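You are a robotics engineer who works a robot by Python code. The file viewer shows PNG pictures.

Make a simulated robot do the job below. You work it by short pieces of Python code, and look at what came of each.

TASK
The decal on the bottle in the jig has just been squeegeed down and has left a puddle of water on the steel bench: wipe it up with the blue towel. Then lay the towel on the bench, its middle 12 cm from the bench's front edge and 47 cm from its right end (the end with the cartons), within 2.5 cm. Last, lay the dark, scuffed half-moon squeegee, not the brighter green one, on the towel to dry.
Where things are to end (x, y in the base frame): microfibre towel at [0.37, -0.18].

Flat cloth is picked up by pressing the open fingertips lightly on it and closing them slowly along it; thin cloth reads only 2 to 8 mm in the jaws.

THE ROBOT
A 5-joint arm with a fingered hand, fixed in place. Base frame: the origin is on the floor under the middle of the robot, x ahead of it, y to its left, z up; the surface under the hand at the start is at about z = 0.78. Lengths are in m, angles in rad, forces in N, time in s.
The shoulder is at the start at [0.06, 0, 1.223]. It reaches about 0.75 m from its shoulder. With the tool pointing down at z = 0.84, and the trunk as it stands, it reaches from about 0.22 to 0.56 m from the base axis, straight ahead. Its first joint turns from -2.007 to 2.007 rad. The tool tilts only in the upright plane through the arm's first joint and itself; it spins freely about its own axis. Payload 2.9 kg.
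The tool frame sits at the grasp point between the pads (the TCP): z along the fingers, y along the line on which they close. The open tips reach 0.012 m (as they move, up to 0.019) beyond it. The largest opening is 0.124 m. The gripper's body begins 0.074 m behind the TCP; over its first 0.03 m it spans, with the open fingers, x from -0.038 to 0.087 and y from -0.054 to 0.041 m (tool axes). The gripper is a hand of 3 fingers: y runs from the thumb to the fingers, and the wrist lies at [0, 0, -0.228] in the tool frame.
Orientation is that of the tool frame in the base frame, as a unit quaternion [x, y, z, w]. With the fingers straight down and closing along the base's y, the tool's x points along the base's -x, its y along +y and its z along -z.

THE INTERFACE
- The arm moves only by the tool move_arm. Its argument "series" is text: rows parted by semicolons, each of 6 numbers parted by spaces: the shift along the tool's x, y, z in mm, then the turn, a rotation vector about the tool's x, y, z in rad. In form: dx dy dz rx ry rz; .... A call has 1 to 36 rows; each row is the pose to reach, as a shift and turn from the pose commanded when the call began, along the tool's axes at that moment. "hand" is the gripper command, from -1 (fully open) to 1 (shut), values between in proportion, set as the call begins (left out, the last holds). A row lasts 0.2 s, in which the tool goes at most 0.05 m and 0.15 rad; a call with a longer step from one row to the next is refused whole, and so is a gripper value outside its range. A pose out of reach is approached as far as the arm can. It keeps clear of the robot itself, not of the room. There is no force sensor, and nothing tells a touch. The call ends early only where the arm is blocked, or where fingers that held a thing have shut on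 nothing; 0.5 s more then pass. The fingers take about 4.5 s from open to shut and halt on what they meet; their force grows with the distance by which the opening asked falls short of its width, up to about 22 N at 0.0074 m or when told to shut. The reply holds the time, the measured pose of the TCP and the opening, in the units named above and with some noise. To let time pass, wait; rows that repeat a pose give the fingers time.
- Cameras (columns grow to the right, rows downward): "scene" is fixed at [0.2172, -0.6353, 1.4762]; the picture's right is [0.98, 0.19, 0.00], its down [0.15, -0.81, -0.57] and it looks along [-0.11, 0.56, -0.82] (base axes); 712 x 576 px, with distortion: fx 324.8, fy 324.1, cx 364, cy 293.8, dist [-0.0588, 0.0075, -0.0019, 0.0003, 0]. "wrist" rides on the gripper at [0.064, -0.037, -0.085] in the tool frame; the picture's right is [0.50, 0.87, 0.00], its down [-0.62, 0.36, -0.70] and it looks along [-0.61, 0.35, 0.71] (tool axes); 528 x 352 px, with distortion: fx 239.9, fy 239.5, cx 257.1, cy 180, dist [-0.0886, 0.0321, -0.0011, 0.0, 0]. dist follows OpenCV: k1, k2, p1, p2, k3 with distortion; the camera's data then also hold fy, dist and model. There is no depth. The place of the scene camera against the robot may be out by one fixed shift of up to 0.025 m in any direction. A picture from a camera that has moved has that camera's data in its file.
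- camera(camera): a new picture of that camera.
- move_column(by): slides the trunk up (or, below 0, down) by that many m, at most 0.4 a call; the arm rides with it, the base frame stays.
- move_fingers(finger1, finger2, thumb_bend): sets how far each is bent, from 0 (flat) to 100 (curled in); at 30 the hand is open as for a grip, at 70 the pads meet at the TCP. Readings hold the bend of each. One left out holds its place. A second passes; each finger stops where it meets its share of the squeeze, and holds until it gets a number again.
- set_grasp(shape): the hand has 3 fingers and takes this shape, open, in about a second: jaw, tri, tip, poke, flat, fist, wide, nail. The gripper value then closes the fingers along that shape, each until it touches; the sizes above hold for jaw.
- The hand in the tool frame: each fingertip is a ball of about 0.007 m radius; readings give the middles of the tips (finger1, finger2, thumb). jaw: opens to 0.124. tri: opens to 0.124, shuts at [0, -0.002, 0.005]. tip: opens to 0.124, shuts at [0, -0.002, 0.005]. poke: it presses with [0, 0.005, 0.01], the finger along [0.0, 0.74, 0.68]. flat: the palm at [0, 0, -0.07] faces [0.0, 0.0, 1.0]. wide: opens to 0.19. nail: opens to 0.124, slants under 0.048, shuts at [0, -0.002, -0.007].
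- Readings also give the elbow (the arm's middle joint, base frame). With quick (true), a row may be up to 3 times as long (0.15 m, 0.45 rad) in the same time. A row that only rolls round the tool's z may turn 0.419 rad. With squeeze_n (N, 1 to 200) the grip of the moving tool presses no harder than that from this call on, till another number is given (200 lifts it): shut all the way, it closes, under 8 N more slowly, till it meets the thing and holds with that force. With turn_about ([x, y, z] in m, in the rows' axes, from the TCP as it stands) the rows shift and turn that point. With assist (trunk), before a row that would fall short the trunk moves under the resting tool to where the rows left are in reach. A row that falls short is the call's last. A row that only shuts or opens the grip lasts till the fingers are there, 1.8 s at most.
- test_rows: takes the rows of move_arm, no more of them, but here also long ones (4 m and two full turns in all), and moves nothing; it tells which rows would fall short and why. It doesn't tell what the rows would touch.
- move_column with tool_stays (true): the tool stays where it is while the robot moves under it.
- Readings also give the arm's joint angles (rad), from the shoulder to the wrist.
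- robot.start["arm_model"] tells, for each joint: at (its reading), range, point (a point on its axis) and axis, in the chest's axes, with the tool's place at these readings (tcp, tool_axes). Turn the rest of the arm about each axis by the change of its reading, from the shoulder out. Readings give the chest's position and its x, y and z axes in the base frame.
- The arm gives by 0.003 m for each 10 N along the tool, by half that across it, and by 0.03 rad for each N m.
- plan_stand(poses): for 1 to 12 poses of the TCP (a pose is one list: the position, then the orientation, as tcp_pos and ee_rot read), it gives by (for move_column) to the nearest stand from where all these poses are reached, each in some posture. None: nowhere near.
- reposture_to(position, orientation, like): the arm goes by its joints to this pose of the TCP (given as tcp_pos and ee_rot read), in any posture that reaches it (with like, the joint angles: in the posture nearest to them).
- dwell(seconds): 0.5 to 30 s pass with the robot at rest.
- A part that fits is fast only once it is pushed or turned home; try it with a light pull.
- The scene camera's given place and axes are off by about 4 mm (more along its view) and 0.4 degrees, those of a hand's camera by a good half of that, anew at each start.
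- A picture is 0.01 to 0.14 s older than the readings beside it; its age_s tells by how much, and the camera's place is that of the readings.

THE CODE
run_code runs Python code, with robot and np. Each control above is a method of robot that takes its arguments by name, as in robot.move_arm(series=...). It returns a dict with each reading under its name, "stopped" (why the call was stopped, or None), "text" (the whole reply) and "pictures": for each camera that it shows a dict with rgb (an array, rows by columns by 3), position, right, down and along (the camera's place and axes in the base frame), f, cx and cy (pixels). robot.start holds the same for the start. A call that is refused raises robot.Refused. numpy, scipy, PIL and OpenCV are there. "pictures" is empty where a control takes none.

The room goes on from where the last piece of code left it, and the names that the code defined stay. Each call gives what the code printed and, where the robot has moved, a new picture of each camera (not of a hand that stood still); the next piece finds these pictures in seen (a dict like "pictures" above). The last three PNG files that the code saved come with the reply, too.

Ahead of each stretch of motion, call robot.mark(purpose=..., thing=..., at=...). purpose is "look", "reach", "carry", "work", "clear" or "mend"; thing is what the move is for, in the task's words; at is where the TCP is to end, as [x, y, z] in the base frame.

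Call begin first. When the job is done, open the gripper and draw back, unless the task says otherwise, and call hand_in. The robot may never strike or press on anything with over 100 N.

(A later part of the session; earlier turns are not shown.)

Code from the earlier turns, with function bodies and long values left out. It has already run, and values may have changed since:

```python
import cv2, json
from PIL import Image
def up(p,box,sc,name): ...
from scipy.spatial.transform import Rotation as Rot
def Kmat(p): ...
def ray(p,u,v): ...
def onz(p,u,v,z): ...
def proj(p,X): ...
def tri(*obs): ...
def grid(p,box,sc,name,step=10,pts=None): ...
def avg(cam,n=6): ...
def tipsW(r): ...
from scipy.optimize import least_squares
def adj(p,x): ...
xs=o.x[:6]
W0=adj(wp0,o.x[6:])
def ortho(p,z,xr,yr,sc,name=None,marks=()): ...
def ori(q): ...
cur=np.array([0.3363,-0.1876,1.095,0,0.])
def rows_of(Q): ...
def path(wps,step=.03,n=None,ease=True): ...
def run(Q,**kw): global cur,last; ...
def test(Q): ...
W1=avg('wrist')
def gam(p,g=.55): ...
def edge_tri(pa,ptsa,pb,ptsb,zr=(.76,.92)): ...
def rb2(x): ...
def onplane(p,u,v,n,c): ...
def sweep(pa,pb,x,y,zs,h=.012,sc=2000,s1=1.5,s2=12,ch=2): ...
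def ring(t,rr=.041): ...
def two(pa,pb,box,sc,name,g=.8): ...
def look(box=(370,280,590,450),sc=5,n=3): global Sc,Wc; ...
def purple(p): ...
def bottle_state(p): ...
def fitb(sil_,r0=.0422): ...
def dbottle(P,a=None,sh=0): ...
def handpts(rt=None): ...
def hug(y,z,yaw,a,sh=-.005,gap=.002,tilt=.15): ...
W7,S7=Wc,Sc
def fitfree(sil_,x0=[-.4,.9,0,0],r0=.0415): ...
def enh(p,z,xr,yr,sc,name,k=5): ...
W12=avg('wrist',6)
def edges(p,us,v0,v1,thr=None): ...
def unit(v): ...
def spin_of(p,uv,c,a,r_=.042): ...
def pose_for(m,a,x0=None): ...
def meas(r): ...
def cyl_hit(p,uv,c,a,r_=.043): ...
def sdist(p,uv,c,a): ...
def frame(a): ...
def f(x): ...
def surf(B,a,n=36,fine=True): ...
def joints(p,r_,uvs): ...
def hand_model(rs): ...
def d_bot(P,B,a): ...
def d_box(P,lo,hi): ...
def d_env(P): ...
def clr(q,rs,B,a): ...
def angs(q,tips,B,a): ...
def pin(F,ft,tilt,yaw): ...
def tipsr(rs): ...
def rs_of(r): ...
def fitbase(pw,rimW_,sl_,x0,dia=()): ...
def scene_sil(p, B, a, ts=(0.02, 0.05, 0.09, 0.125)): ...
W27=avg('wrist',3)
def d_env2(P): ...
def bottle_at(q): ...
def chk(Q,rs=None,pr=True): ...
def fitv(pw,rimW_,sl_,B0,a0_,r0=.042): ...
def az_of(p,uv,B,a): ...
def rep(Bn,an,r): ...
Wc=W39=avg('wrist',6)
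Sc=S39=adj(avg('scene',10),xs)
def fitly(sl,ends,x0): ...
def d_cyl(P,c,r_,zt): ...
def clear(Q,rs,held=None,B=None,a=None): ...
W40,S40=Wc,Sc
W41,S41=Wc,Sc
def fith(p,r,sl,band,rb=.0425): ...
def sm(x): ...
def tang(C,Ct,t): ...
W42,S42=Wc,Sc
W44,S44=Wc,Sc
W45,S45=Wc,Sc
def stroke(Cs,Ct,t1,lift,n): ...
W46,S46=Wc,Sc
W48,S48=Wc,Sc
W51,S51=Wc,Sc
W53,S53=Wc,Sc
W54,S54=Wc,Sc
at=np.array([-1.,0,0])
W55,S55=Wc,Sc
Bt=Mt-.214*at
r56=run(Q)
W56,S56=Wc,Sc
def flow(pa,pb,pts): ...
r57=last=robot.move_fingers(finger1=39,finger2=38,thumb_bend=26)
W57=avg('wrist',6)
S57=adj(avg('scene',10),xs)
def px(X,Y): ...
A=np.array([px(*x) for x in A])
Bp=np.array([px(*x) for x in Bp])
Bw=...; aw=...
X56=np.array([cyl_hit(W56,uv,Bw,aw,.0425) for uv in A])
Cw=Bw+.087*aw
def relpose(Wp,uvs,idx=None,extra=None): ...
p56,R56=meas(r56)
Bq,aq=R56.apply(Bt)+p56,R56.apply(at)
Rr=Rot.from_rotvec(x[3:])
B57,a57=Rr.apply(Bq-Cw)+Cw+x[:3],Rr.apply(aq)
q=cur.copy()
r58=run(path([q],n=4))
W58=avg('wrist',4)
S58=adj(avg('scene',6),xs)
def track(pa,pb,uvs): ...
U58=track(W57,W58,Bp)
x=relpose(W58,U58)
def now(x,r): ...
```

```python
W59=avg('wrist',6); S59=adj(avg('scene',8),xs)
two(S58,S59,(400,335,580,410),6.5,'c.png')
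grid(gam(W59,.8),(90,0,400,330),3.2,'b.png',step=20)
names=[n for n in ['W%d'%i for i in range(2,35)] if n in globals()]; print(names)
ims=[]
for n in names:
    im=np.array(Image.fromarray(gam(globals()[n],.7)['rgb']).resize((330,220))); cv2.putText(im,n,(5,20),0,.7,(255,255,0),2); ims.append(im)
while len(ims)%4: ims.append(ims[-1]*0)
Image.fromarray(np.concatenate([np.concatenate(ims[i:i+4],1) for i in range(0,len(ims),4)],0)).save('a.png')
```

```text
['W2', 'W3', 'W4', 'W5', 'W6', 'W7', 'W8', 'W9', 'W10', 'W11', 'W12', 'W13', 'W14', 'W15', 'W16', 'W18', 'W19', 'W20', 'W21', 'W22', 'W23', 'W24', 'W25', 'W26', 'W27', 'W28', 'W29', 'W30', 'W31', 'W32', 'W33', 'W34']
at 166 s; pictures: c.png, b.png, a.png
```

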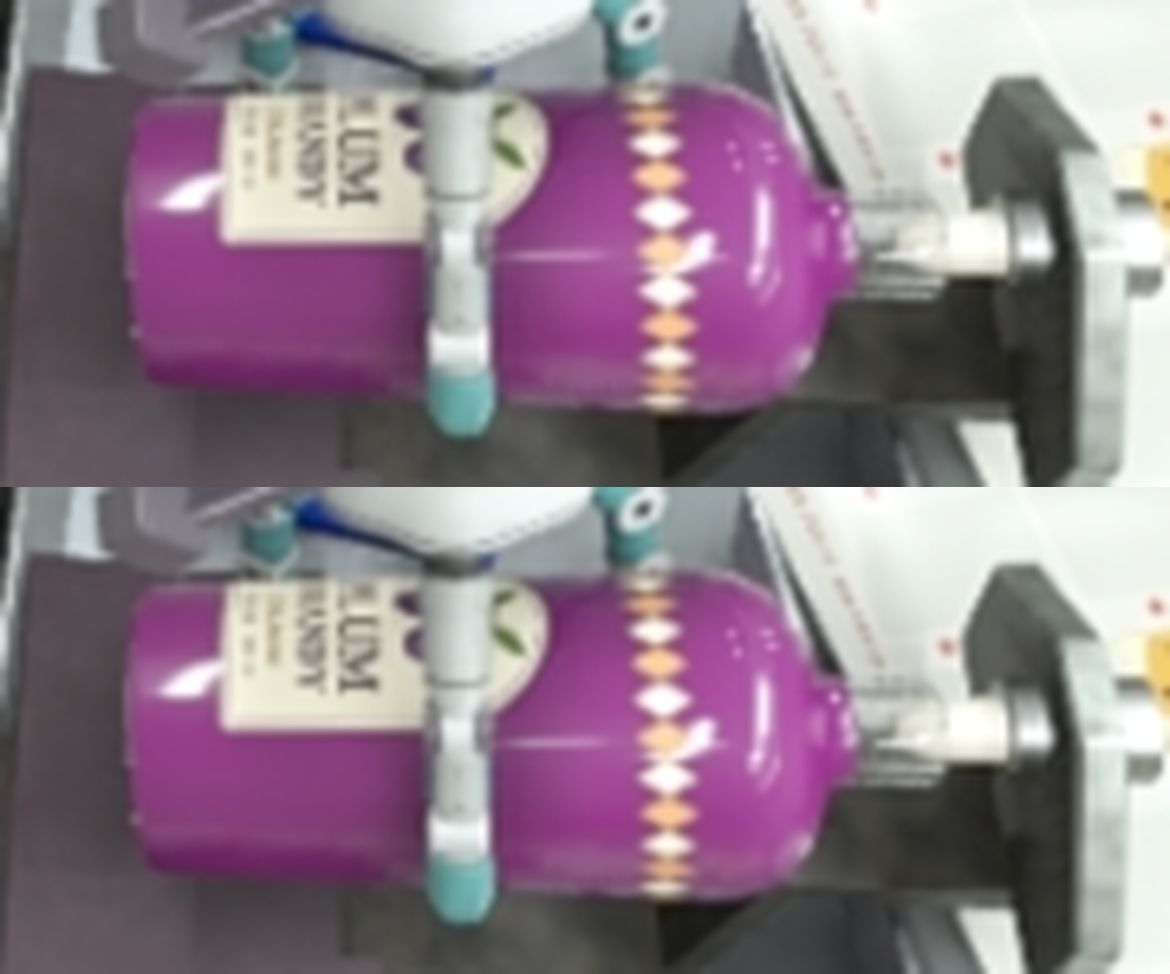

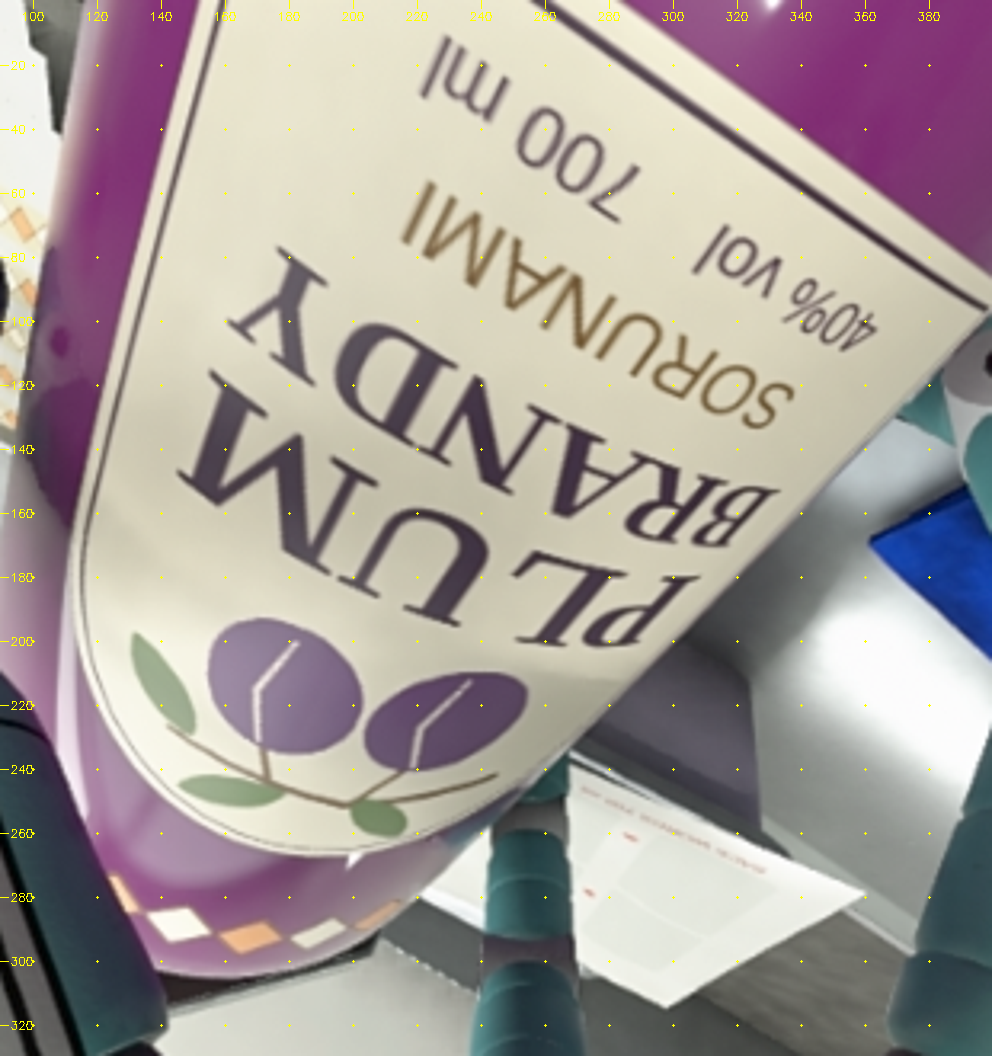

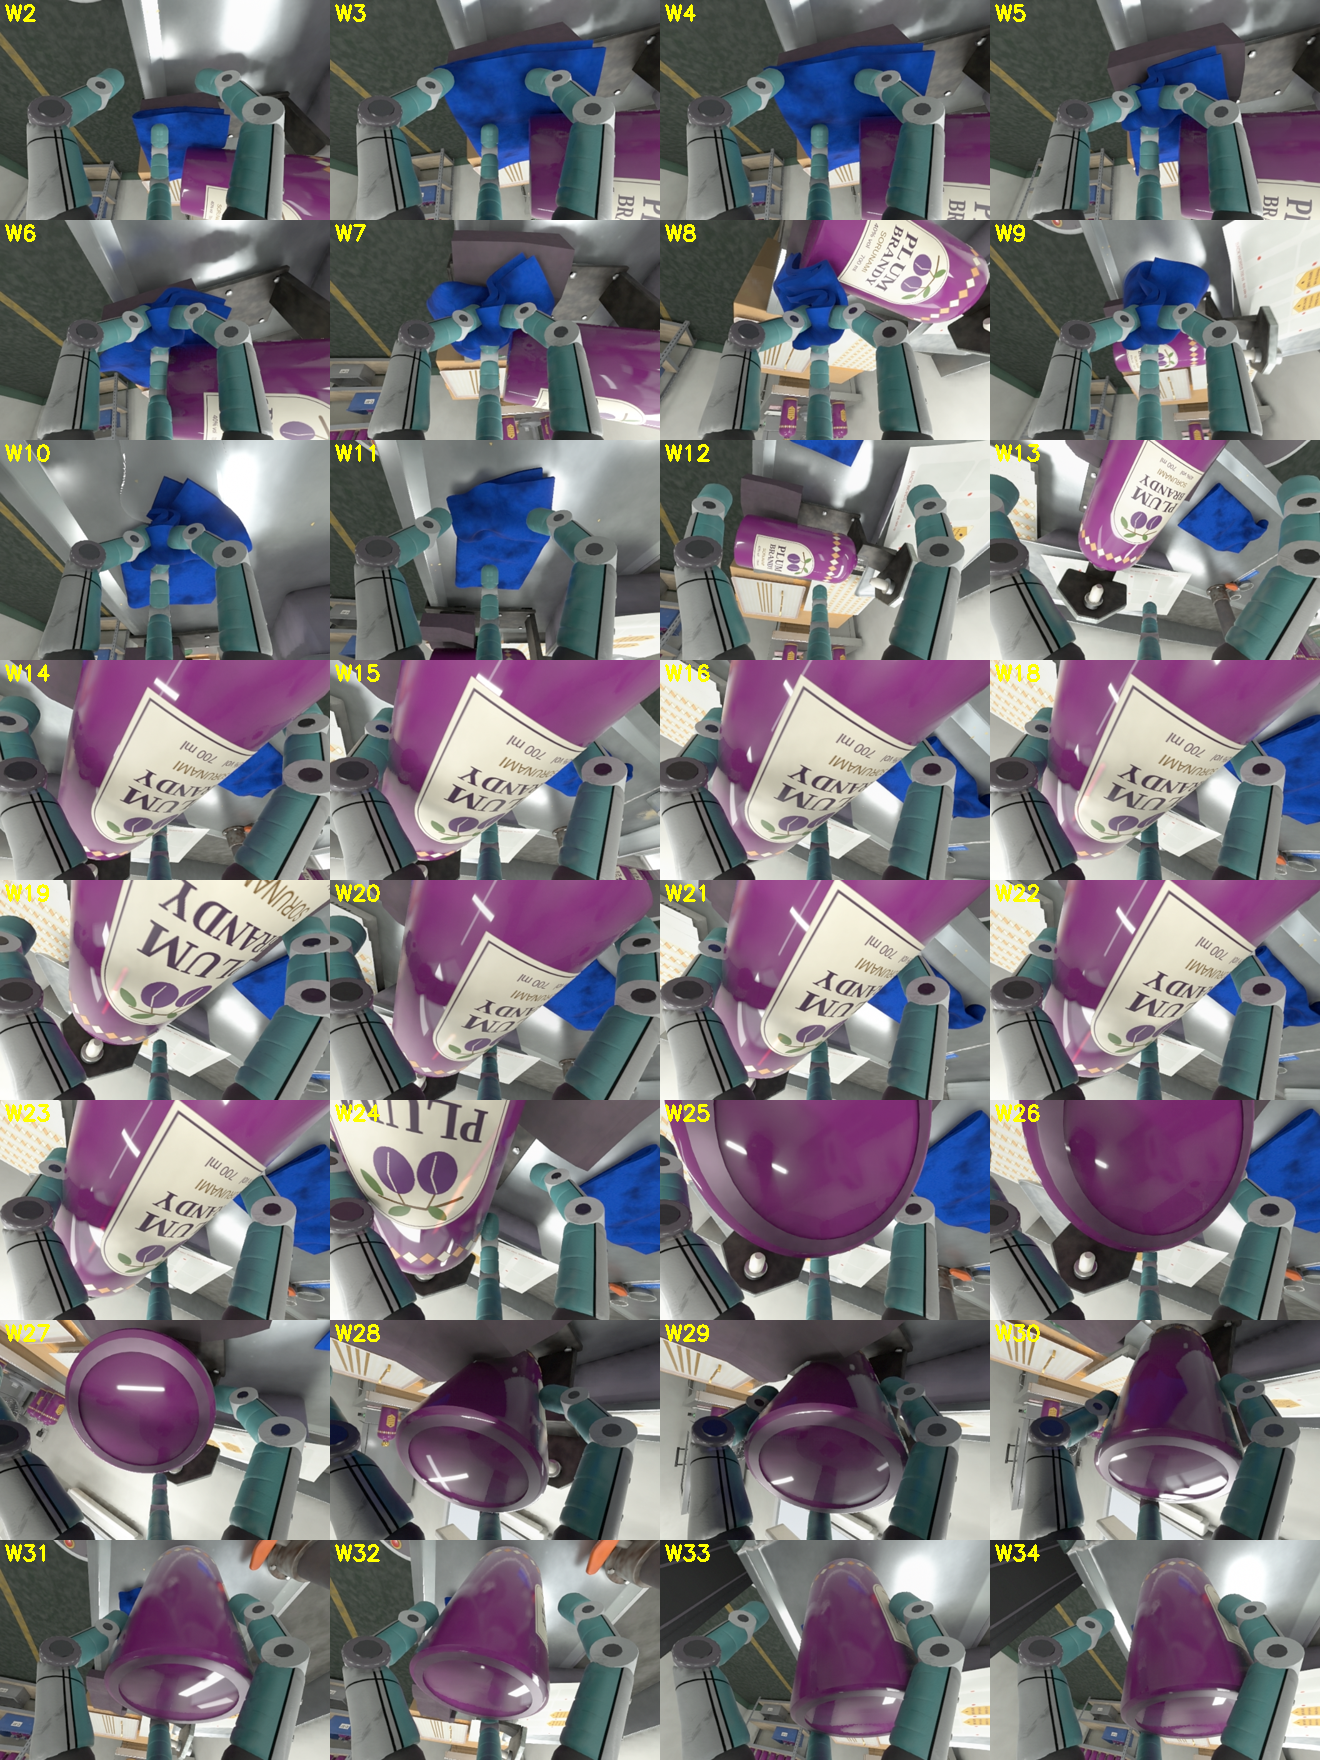

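```python
U59=np.array([px(*x) for x in [(449,38),(423,96),(541,137),(577,166),(432,183),(404,243),(301,267),(257,692),(298,642),(471,681),(419,729),(135,633),(379,818),(249,938),(176,925),(727,226),(695,272),(269,783)]])
x=relpose(W59,U59); B59,a59=now(x,r58)
x=relpose(W57,Bp); _=now(x,r57)
def enh(p,lo,hi):
    q=dict(p); q['rgb']=np.clip((p['rgb'].astype(float)-lo)/(hi-lo)*255,0,255).astype(np.uint8); return q
grid(enh(W39,20,140),(255,235,350,315),11,'a.png')
SS=dict(S48); SS['rgb']=np.mean([s['rgb'] for s in (S39,S40,S41,S42,S44,S45,S46,S48,S51,S53,S54)],0).astype(np.uint8)
grid(enh(SS,45,115),(385,335,475,450),9,'b.png')
```

```text
shift [-0.0118 -0.001  -0.0069] rot [ 0.0884 -0.027   0.0308] rms 0.7588336187320057
[ 0.2889 -0.3988  0.8871] [0.9608 0.0638 0.2697] [ 0.4945 -0.3852  0.9449] [0.0065 0.0071 0.0133]
shift [-0.0047 -0.0016 -0.0058] rot [ 0.1064 -0.0243  0.0364] rms 0.5000843109253891
[ 0.296  -0.3995  0.8884] [0.9612 0.0647 0.2683] [ 0.5017 -0.3856  0.9458] [0.0065 0.0069 0.0135]
at 166 s; pictures: a.png, b.png
```

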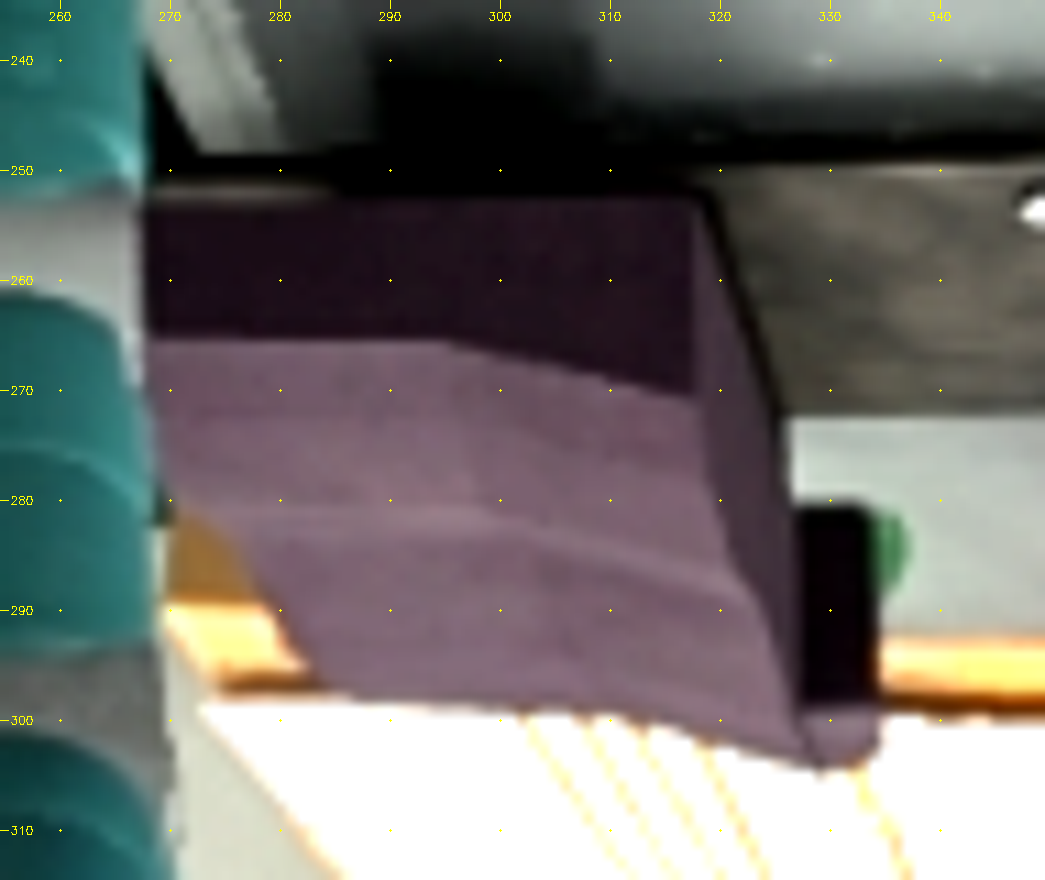

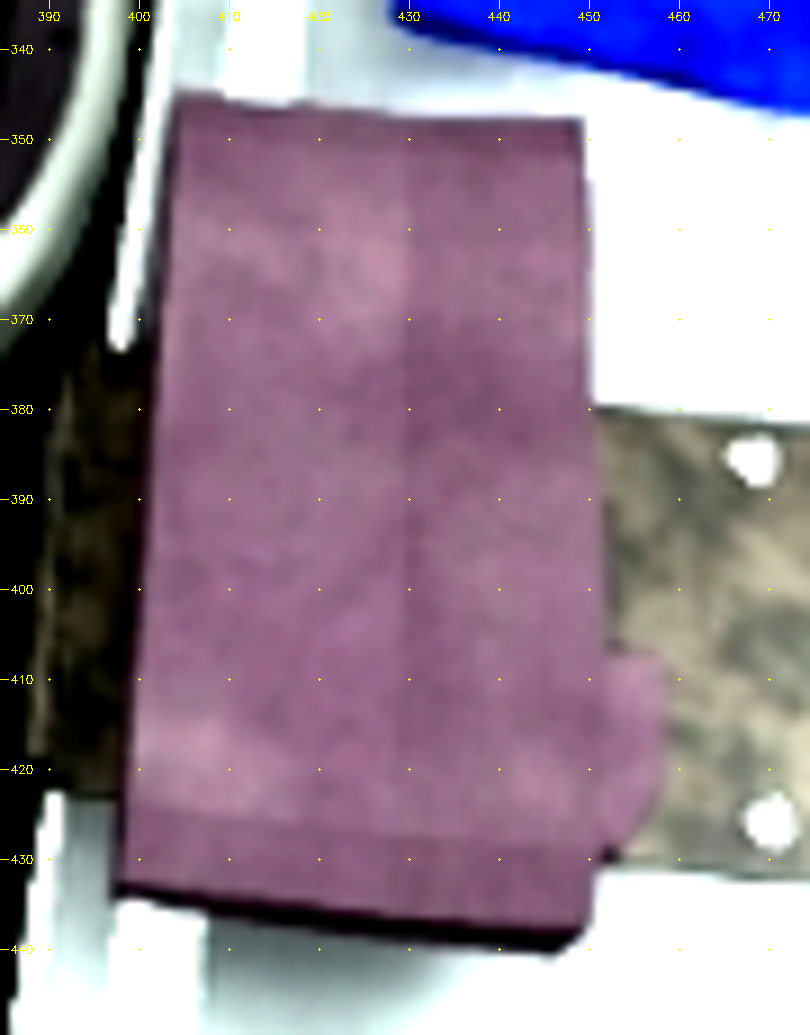

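```python
print('near crease',tri((W39,295,265.3),(SS,430,347.5)))
print('near front',tri((W39,317.5,270.7),(SS,449,347.7)))
print('far crease',tri((W39,311,299.3),(SS,429,427.5)))
print('far front',tri((W39,328,304.3),(SS,451,429)))
print('far rear',tri((W39,284.5,297),(SS,398.5,424)))
for z in (.84,.85): print(z,[onz(SS,*uv,z).round(4) for uv in [(430,370),(430,390),(401.5,380),(451,385)]])
grid(enh(W12,20,160),(100,40,290,180),6,'a.png',step=20)
grid(enh(W7,20,160),(170,0,420,150),4.5,'b.png',step=20)
grid(enh(W27,10,130),(100,0,528,150),2.8,'c.png',step=20)
```

```text
near crease (array([ 0.3083, -0.3248,  0.8448]), [0.00032460301421474214, 0.000324603014214671])
near front (array([ 0.3466, -0.3233,  0.8545]), [6.214123340176355e-05, 6.214123340176459e-05])
far crease (array([ 0.3173, -0.4896,  0.8502]), [0.0008613289192961513, 0.0008613289192962215])
far front (array([ 0.3544, -0.4878,  0.8597]), [0.0015603109335128814, 0.001560310933512915])
far rear (array([ 0.2593, -0.492 ,  0.8477]), [0.003368439893703104, 0.0033684398937030846])
0.84 [array([ 0.313 , -0.3733,  0.84  ]), array([ 0.3161, -0.4152,  0.84  ]), array([ 0.2581, -0.4048,  0.84  ]), array([ 0.3567, -0.3976,  0.84  ])]
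0.85 [array([ 0.3116, -0.3776,  0.85  ]), array([ 0.3146, -0.4188,  0.85  ]), array([ 0.2576, -0.4086,  0.85  ]), array([ 0.3546, -0.4016,  0.85  ])]
at 166 s; pictures: a.png, b.png, c.png
```

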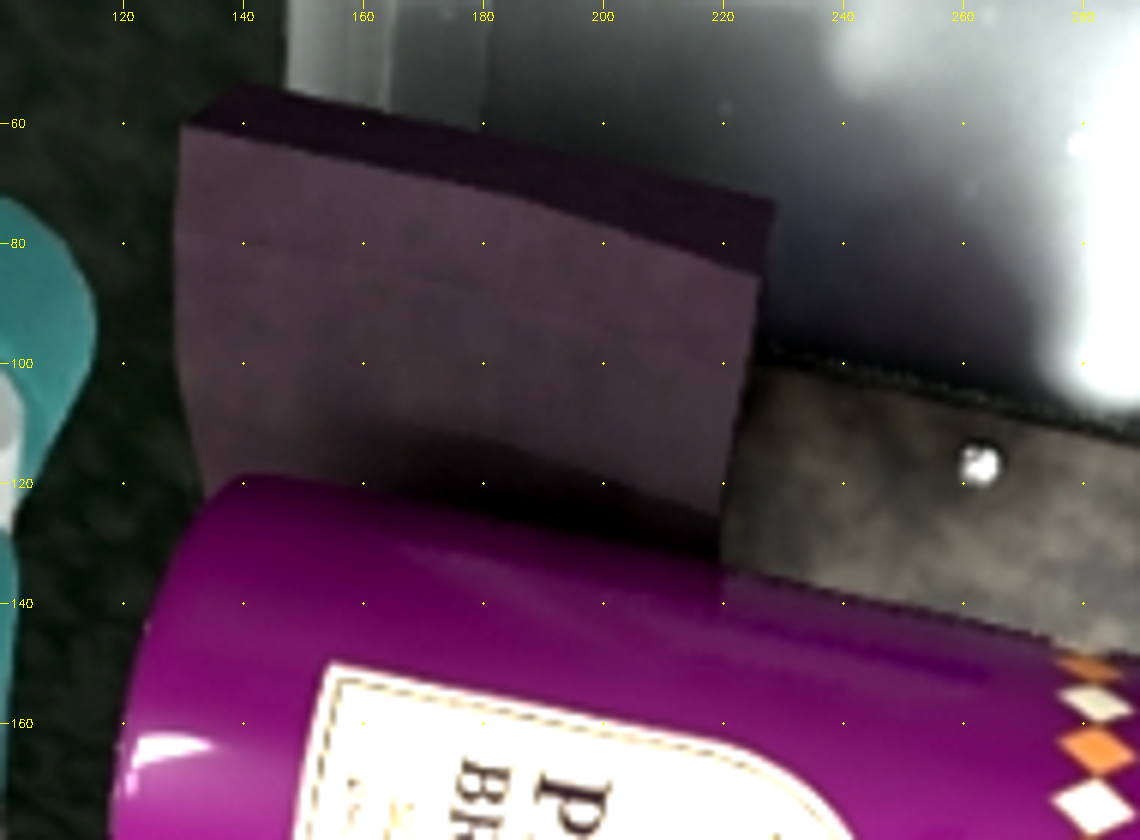

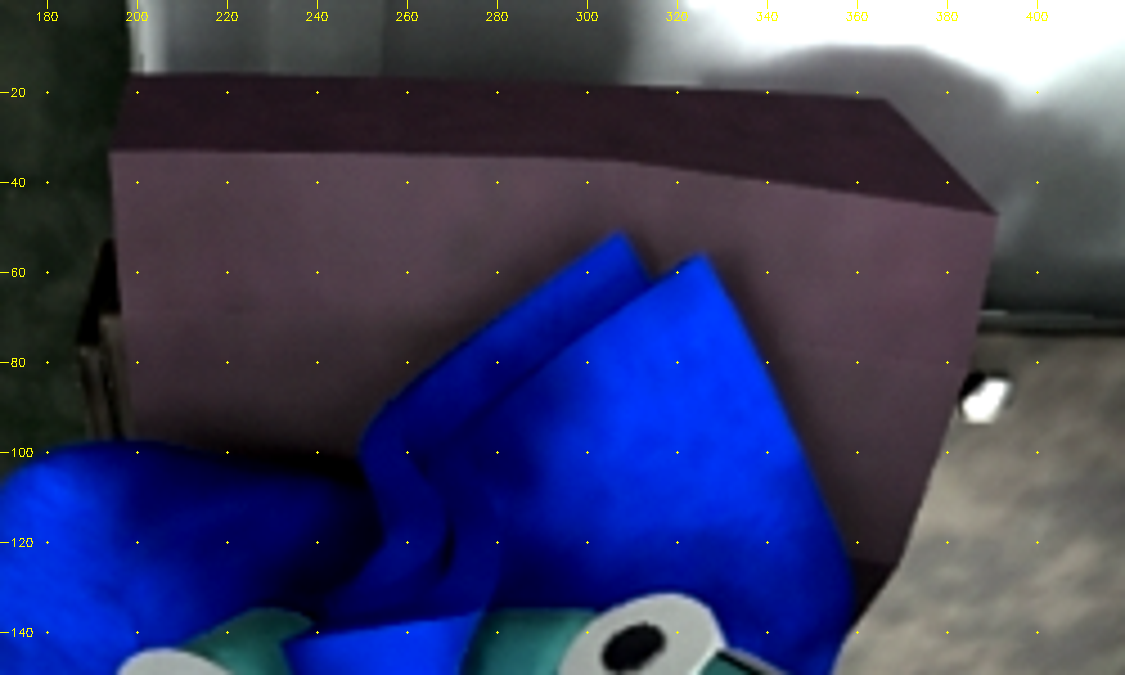

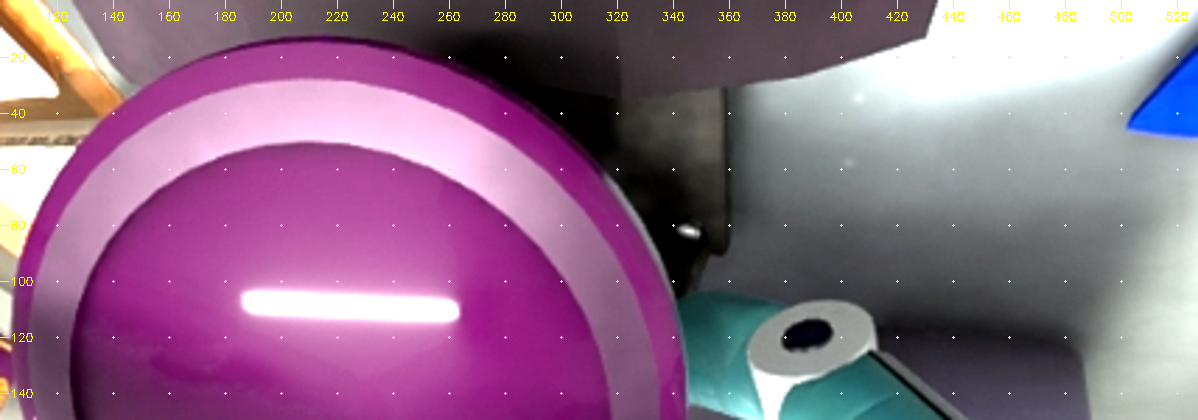

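```python
from scipy.ndimage import map_coordinates as mc
def edge_row(p,v,u0,u1):
    m=purple(p)[v,u0:u1]; return (u0+np.where(m>12)[0].min()-.5,v)
for W_ in (W56,W57,W59): print([edge_row(W_,v,96,140) for v in (5,20,35,50,65)])
def side(Wa,Wb,box,sc,name):
    ims=[]
    for p_ in (Wa,Wb):
        grid(gam(p_,.8),box,sc,'tmp.jpg',step=20); ims.append(np.array(Image.open('tmp.jpg')))
    Image.fromarray(np.concatenate(ims,1)).save(name)
side(W57,W59,(350,0,500,180),4,'a.png'); side(W57,W59,(200,180,330,300),4.6,'b.png'); side(W57,W59,(20,0,150,200),4.6,'c.png')
```

```text
[(np.float64(114.5), 5), (np.float64(112.5), 20), (np.float64(110.5), 35), (np.float64(107.5), 50), (np.float64(104.5), 65)]
[(np.float64(126.5), 5), (np.float64(125.5), 20), (np.float64(122.5), 35), (np.float64(119.5), 50), (np.float64(116.5), 65)]
[(np.float64(117.5), 5), (np.float64(114.5), 20), (np.float64(112.5), 35), (np.float64(110.5), 50), (np.float64(107.5), 65)]
at 166 s; pictures: a.png, b.png, c.png
```

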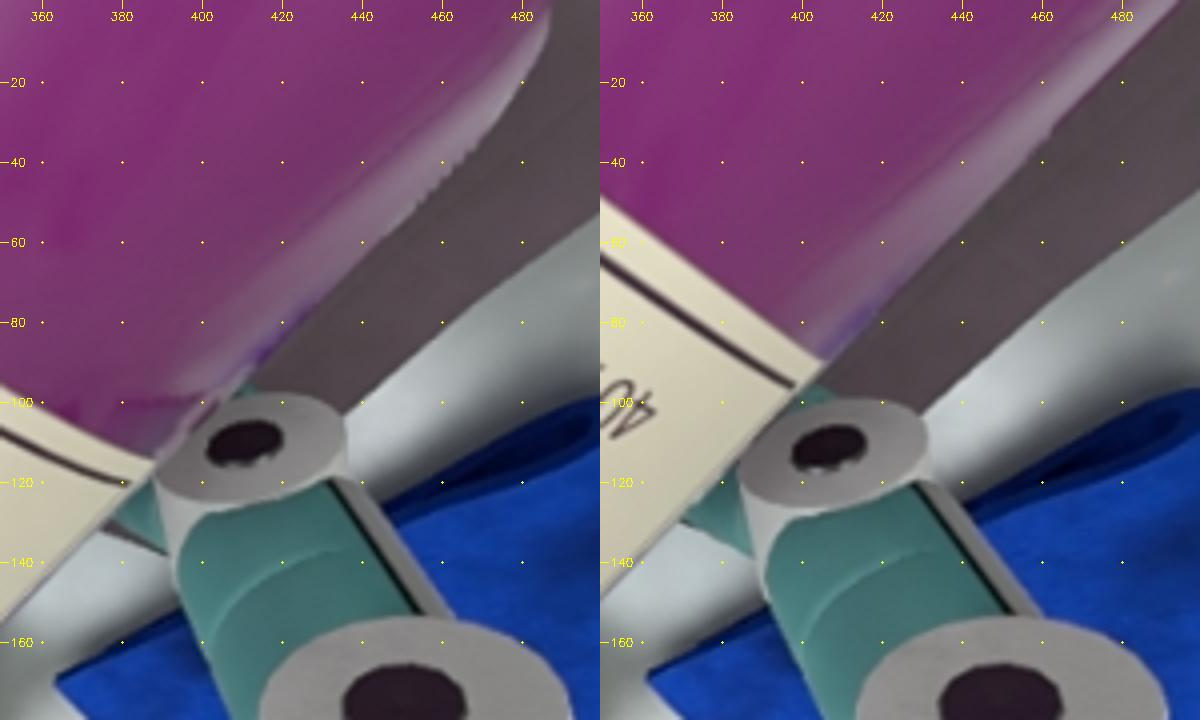

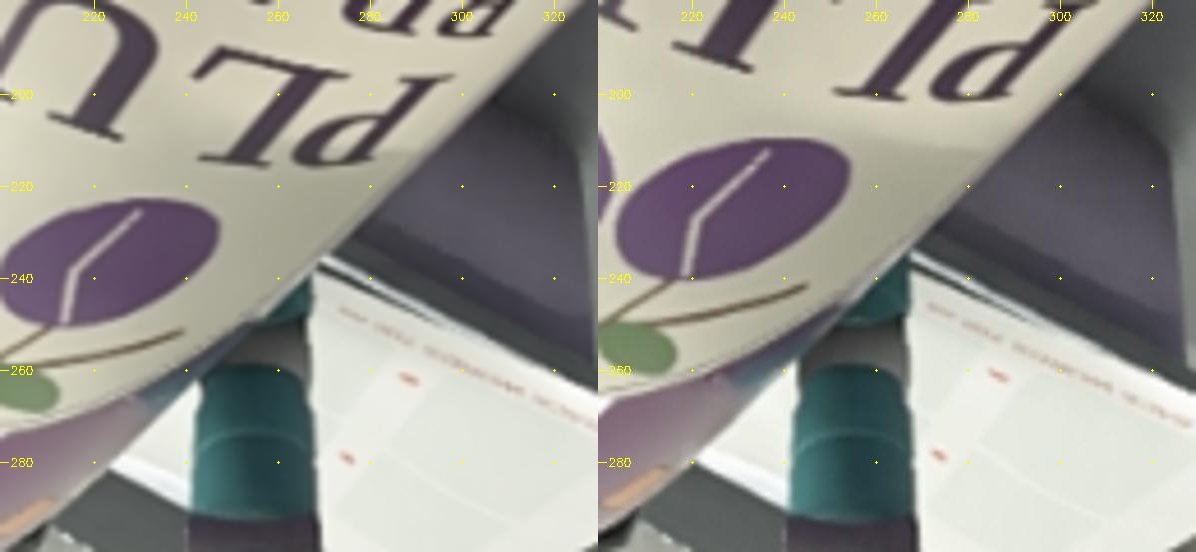

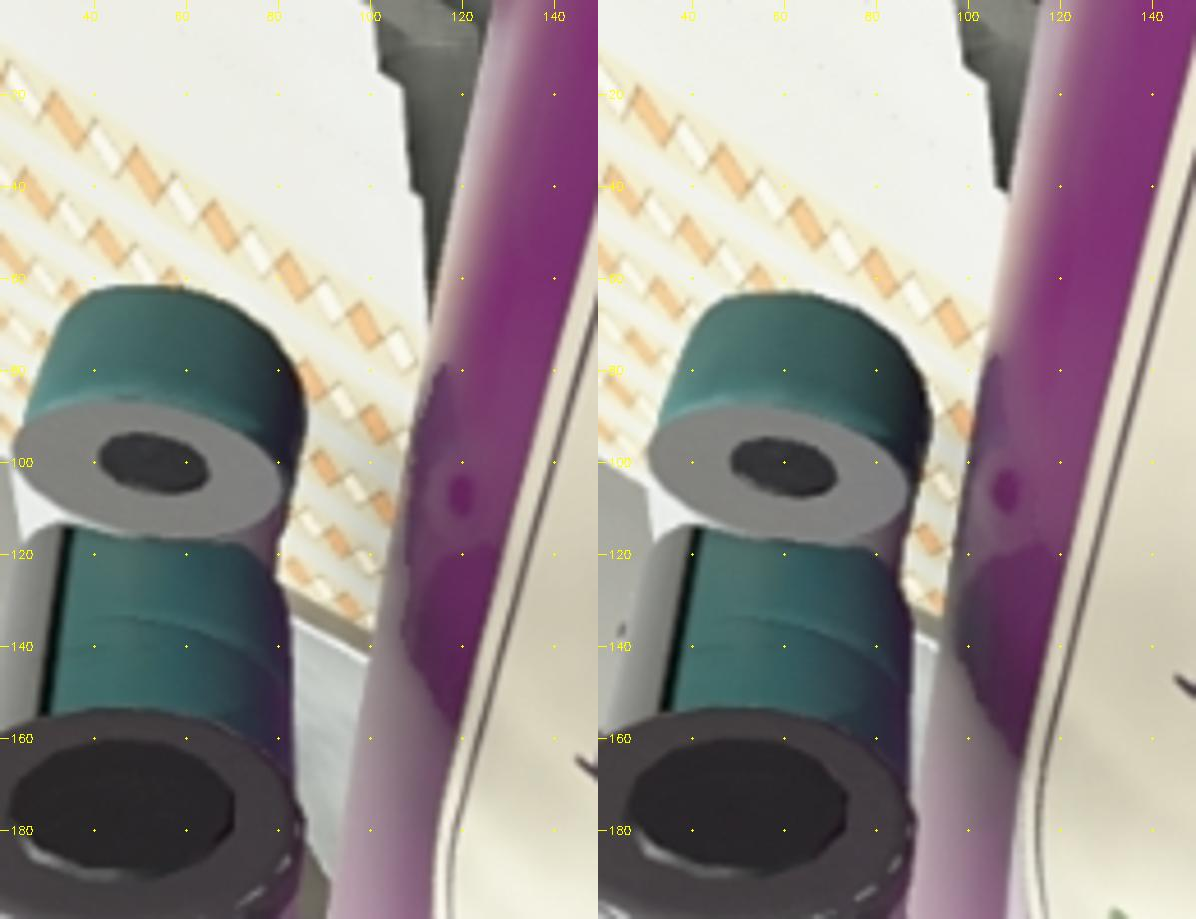

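```python
x=relpose(W59,U59,extra=[(115,5),(110,35),(105.5,65),(492,0),(460,35),(430,64),(405,89),(360,140),(310,190),(280,220)]*3); _=now(x,r58)
x=relpose(W57,Bp,extra=[(125.5,5),(119.5,35),(114,65),(470,33),(450,52),(420,85),(360,144),(310,195),(280,224)]*3); _=now(x,r57)
robot.mark(purpose='clear',thing='bottle',at=list(cur[:3]))
r60=last=robot.move_fingers(finger1=23,finger2=23,thumb_bend=18)
print(r60['bend'],r60['fingertips'],r60['clock'])
W60=avg('wrist',6); S60=adj(avg('scene',8),xs)
two(S59,S60,(400,335,580,410),6.5,'c.png')
LP2=[(259,42),(270,52),(184,83),(170,216),(221,227),(208,255),(168,292),(320,85),(265,142)]
flow(W59,W60,LP2);
```

```text
shift [-0.0111 -0.0015 -0.007 ] rot [ 0.0753 -0.0391  0.0301] rms 0.7617052693764047
[ 0.29   -0.3996  0.8862] [0.9575 0.066  0.2806] [ 0.4949 -0.3855  0.9463] [0.007  0.0077 0.0127]
shift [-0.0038 -0.0021 -0.006 ] rot [ 0.0968 -0.0366  0.0357] rms 0.6261816090730833
[ 0.2973 -0.4     0.8873] [0.9579 0.0659 0.2795] [ 0.5022 -0.3859  0.9472] [0.0068 0.0074 0.0131]
[24.0, 23.0, 16.0] [[0.0633, 0.0359, 0.0016], [-0.0655, 0.0374, 0.0024], [0.0003, -0.0804, -0.0024]] 167.1
[(-0.75, 0.0, 1.0), (-0.75, 0.0, 1.0), (-0.5, 0.0, 1.0), (-0.5, 0.0, 0.99), (-0.25, 0.0, 0.99), (-0.25, 0.0, 1.0), (-0.25, 0.0, 1.0), (-0.5, 0.0, 0.99), (-0.5, 0.0, 1.0)]
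at 167 s; pictures: scene, wrist, c.png
```

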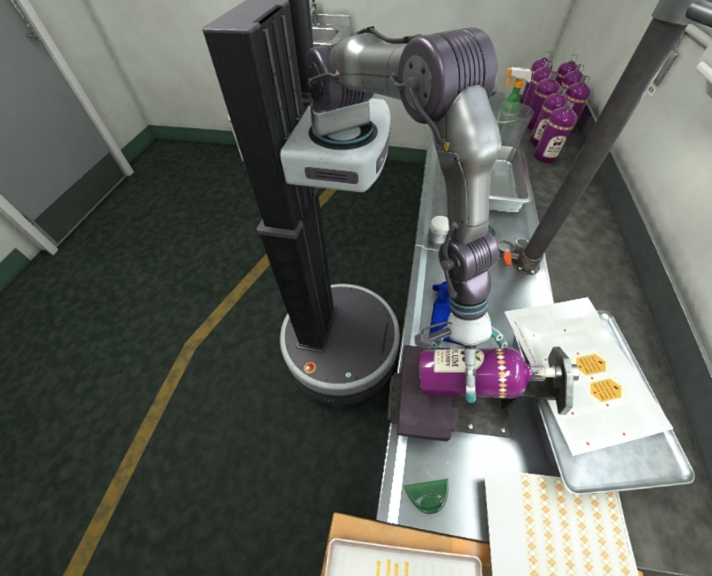

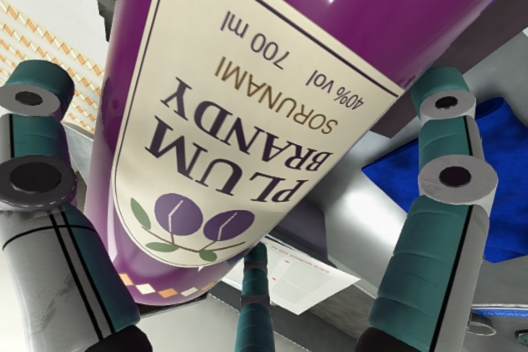

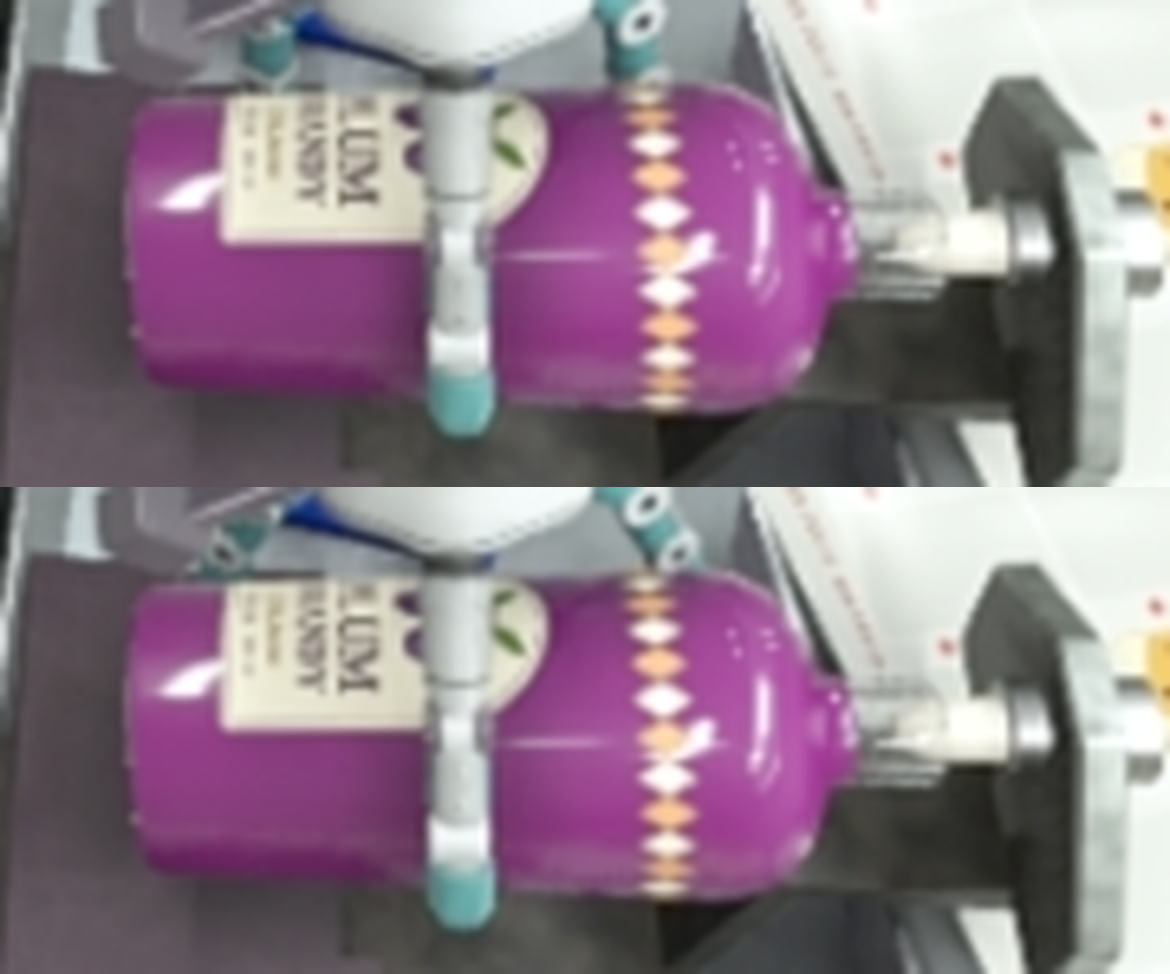

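```python
ims=[]
for p_ in (W40,W41,W55,S39,S60,W44):
    ortho(gam(p_,.8),.783,(.40,.54),(.05,.20),3000,'tmp.jpg'); ims.append(np.array(Image.open('tmp.jpg')))
Image.fromarray(np.concatenate([np.concatenate(ims[:3],1),np.concatenate(ims[3:],1)],0)).save('a.png')
grid(gam(W41,.8),(420,0,528,140),7,'b.png',step=20)
grid(gam(W55,.8),(450,280,528,352),10,'c.png',step=10)
```

```text
at 167 s; pictures: a.png, b.png, c.png
```

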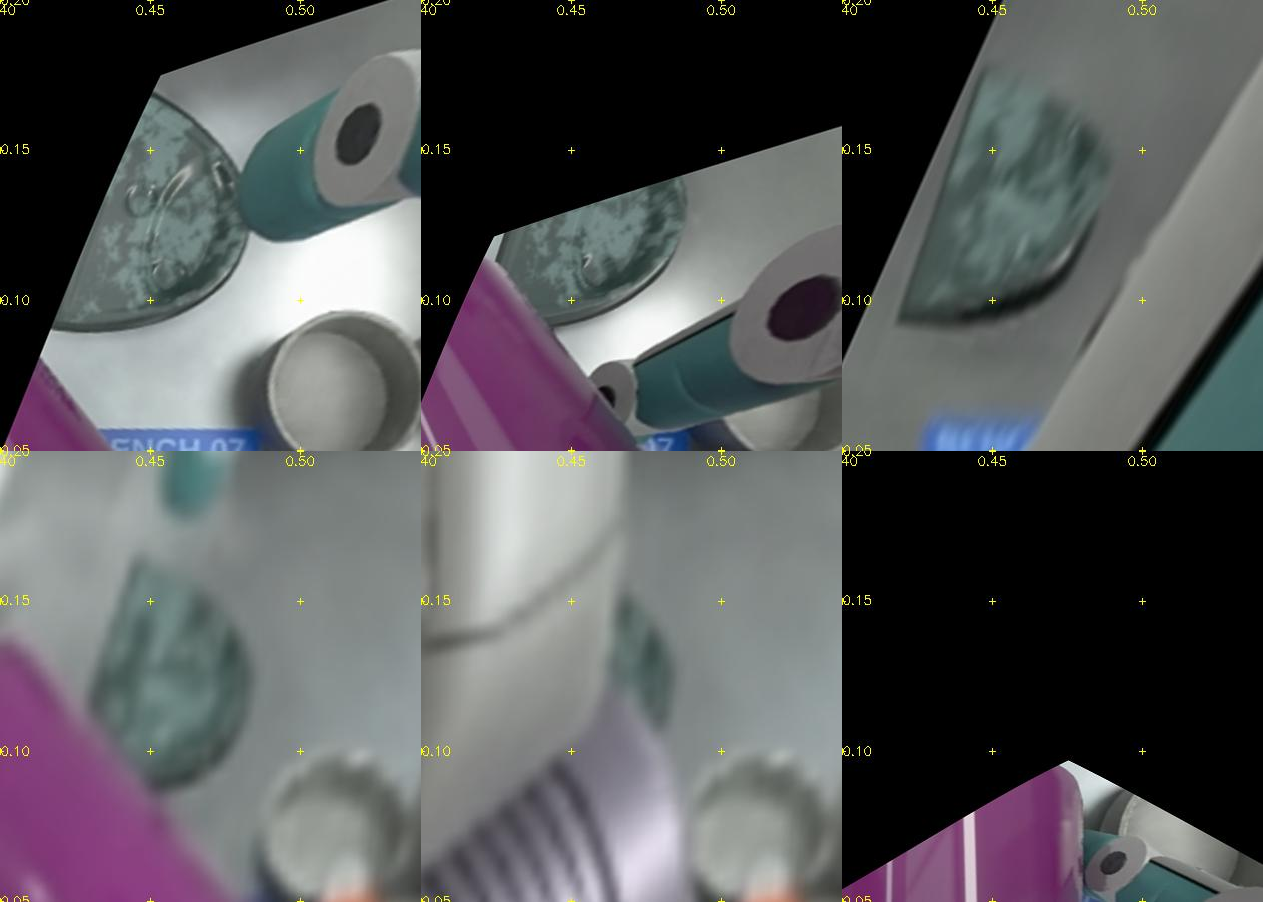

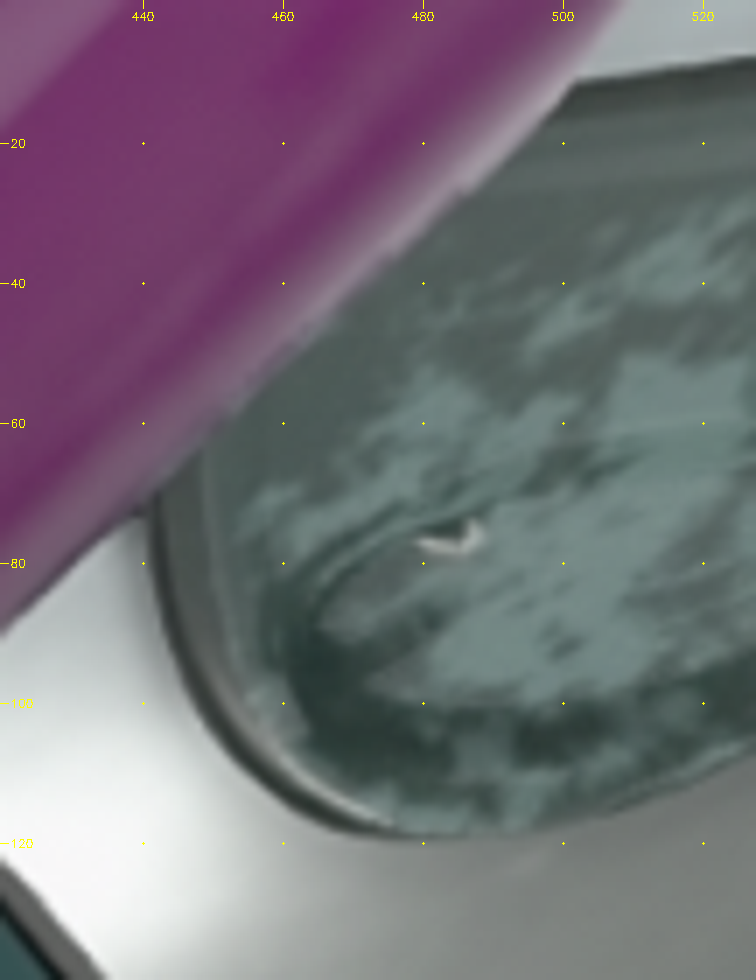

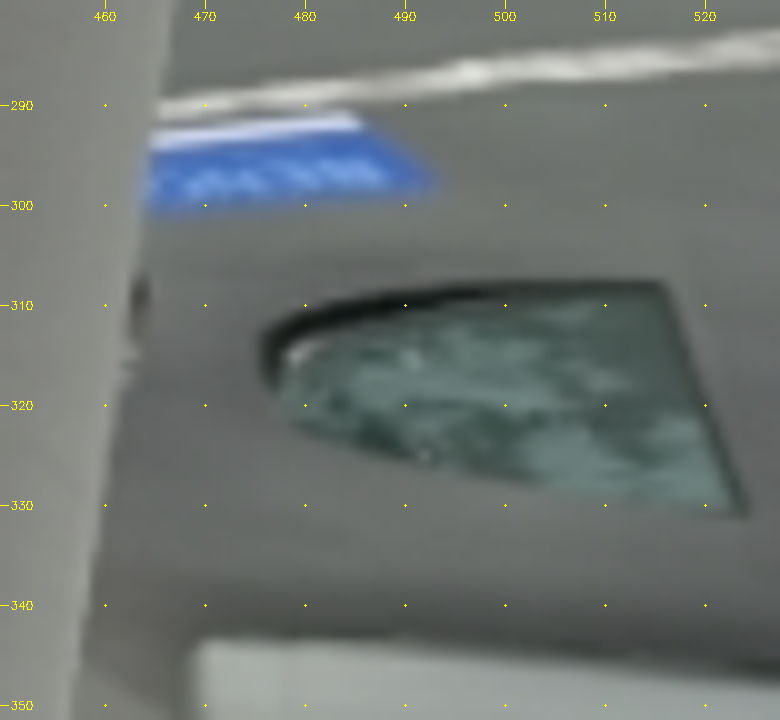

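```python
grid(gam(S44,.9),(435,170,545,225),9,'a.png')
grid(gam(W0,.9),(335,150,528,270),5.5,'b.png',step=20)
for z in (.82,.84,.86,.88):
    print(z,'scene',[onz(S44,*uv,z)[:2].round(3) for uv in[(460,194),(500,198.5)]],'W0',[onz(W0,*uv,z)[:2].round(3) for uv in[(358,217),(385,196)]],'W1',[onz(W1,*uv,z)[:2].round(3) for uv in[(468,284),(515,268.5)]])
```

```text
0.82 scene [array([0.37 , 0.237]), array([0.495, 0.24 ])] W0 [array([0.565, 0.235]), array([0.477, 0.23 ])] W1 [array([0.443, 0.297]), array([0.363, 0.296])]
0.84 scene [array([0.366, 0.21 ]), array([0.486, 0.212])] W0 [array([0.549, 0.21 ]), array([0.465, 0.205])] W1 [array([0.42 , 0.229]), array([0.35 , 0.228])]
0.86 scene [array([0.361, 0.182]), array([0.478, 0.185])] W0 [array([0.532, 0.184]), array([0.454, 0.18 ])] W1 [array([0.398, 0.16 ]), array([0.337, 0.159])]
0.88 scene [array([0.357, 0.155]), array([0.47 , 0.158])] W0 [array([0.516, 0.158]), array([0.443, 0.154])] W1 [array([0.376, 0.091]), array([0.324, 0.091])]
at 167 s; pictures: a.png, b.png
```

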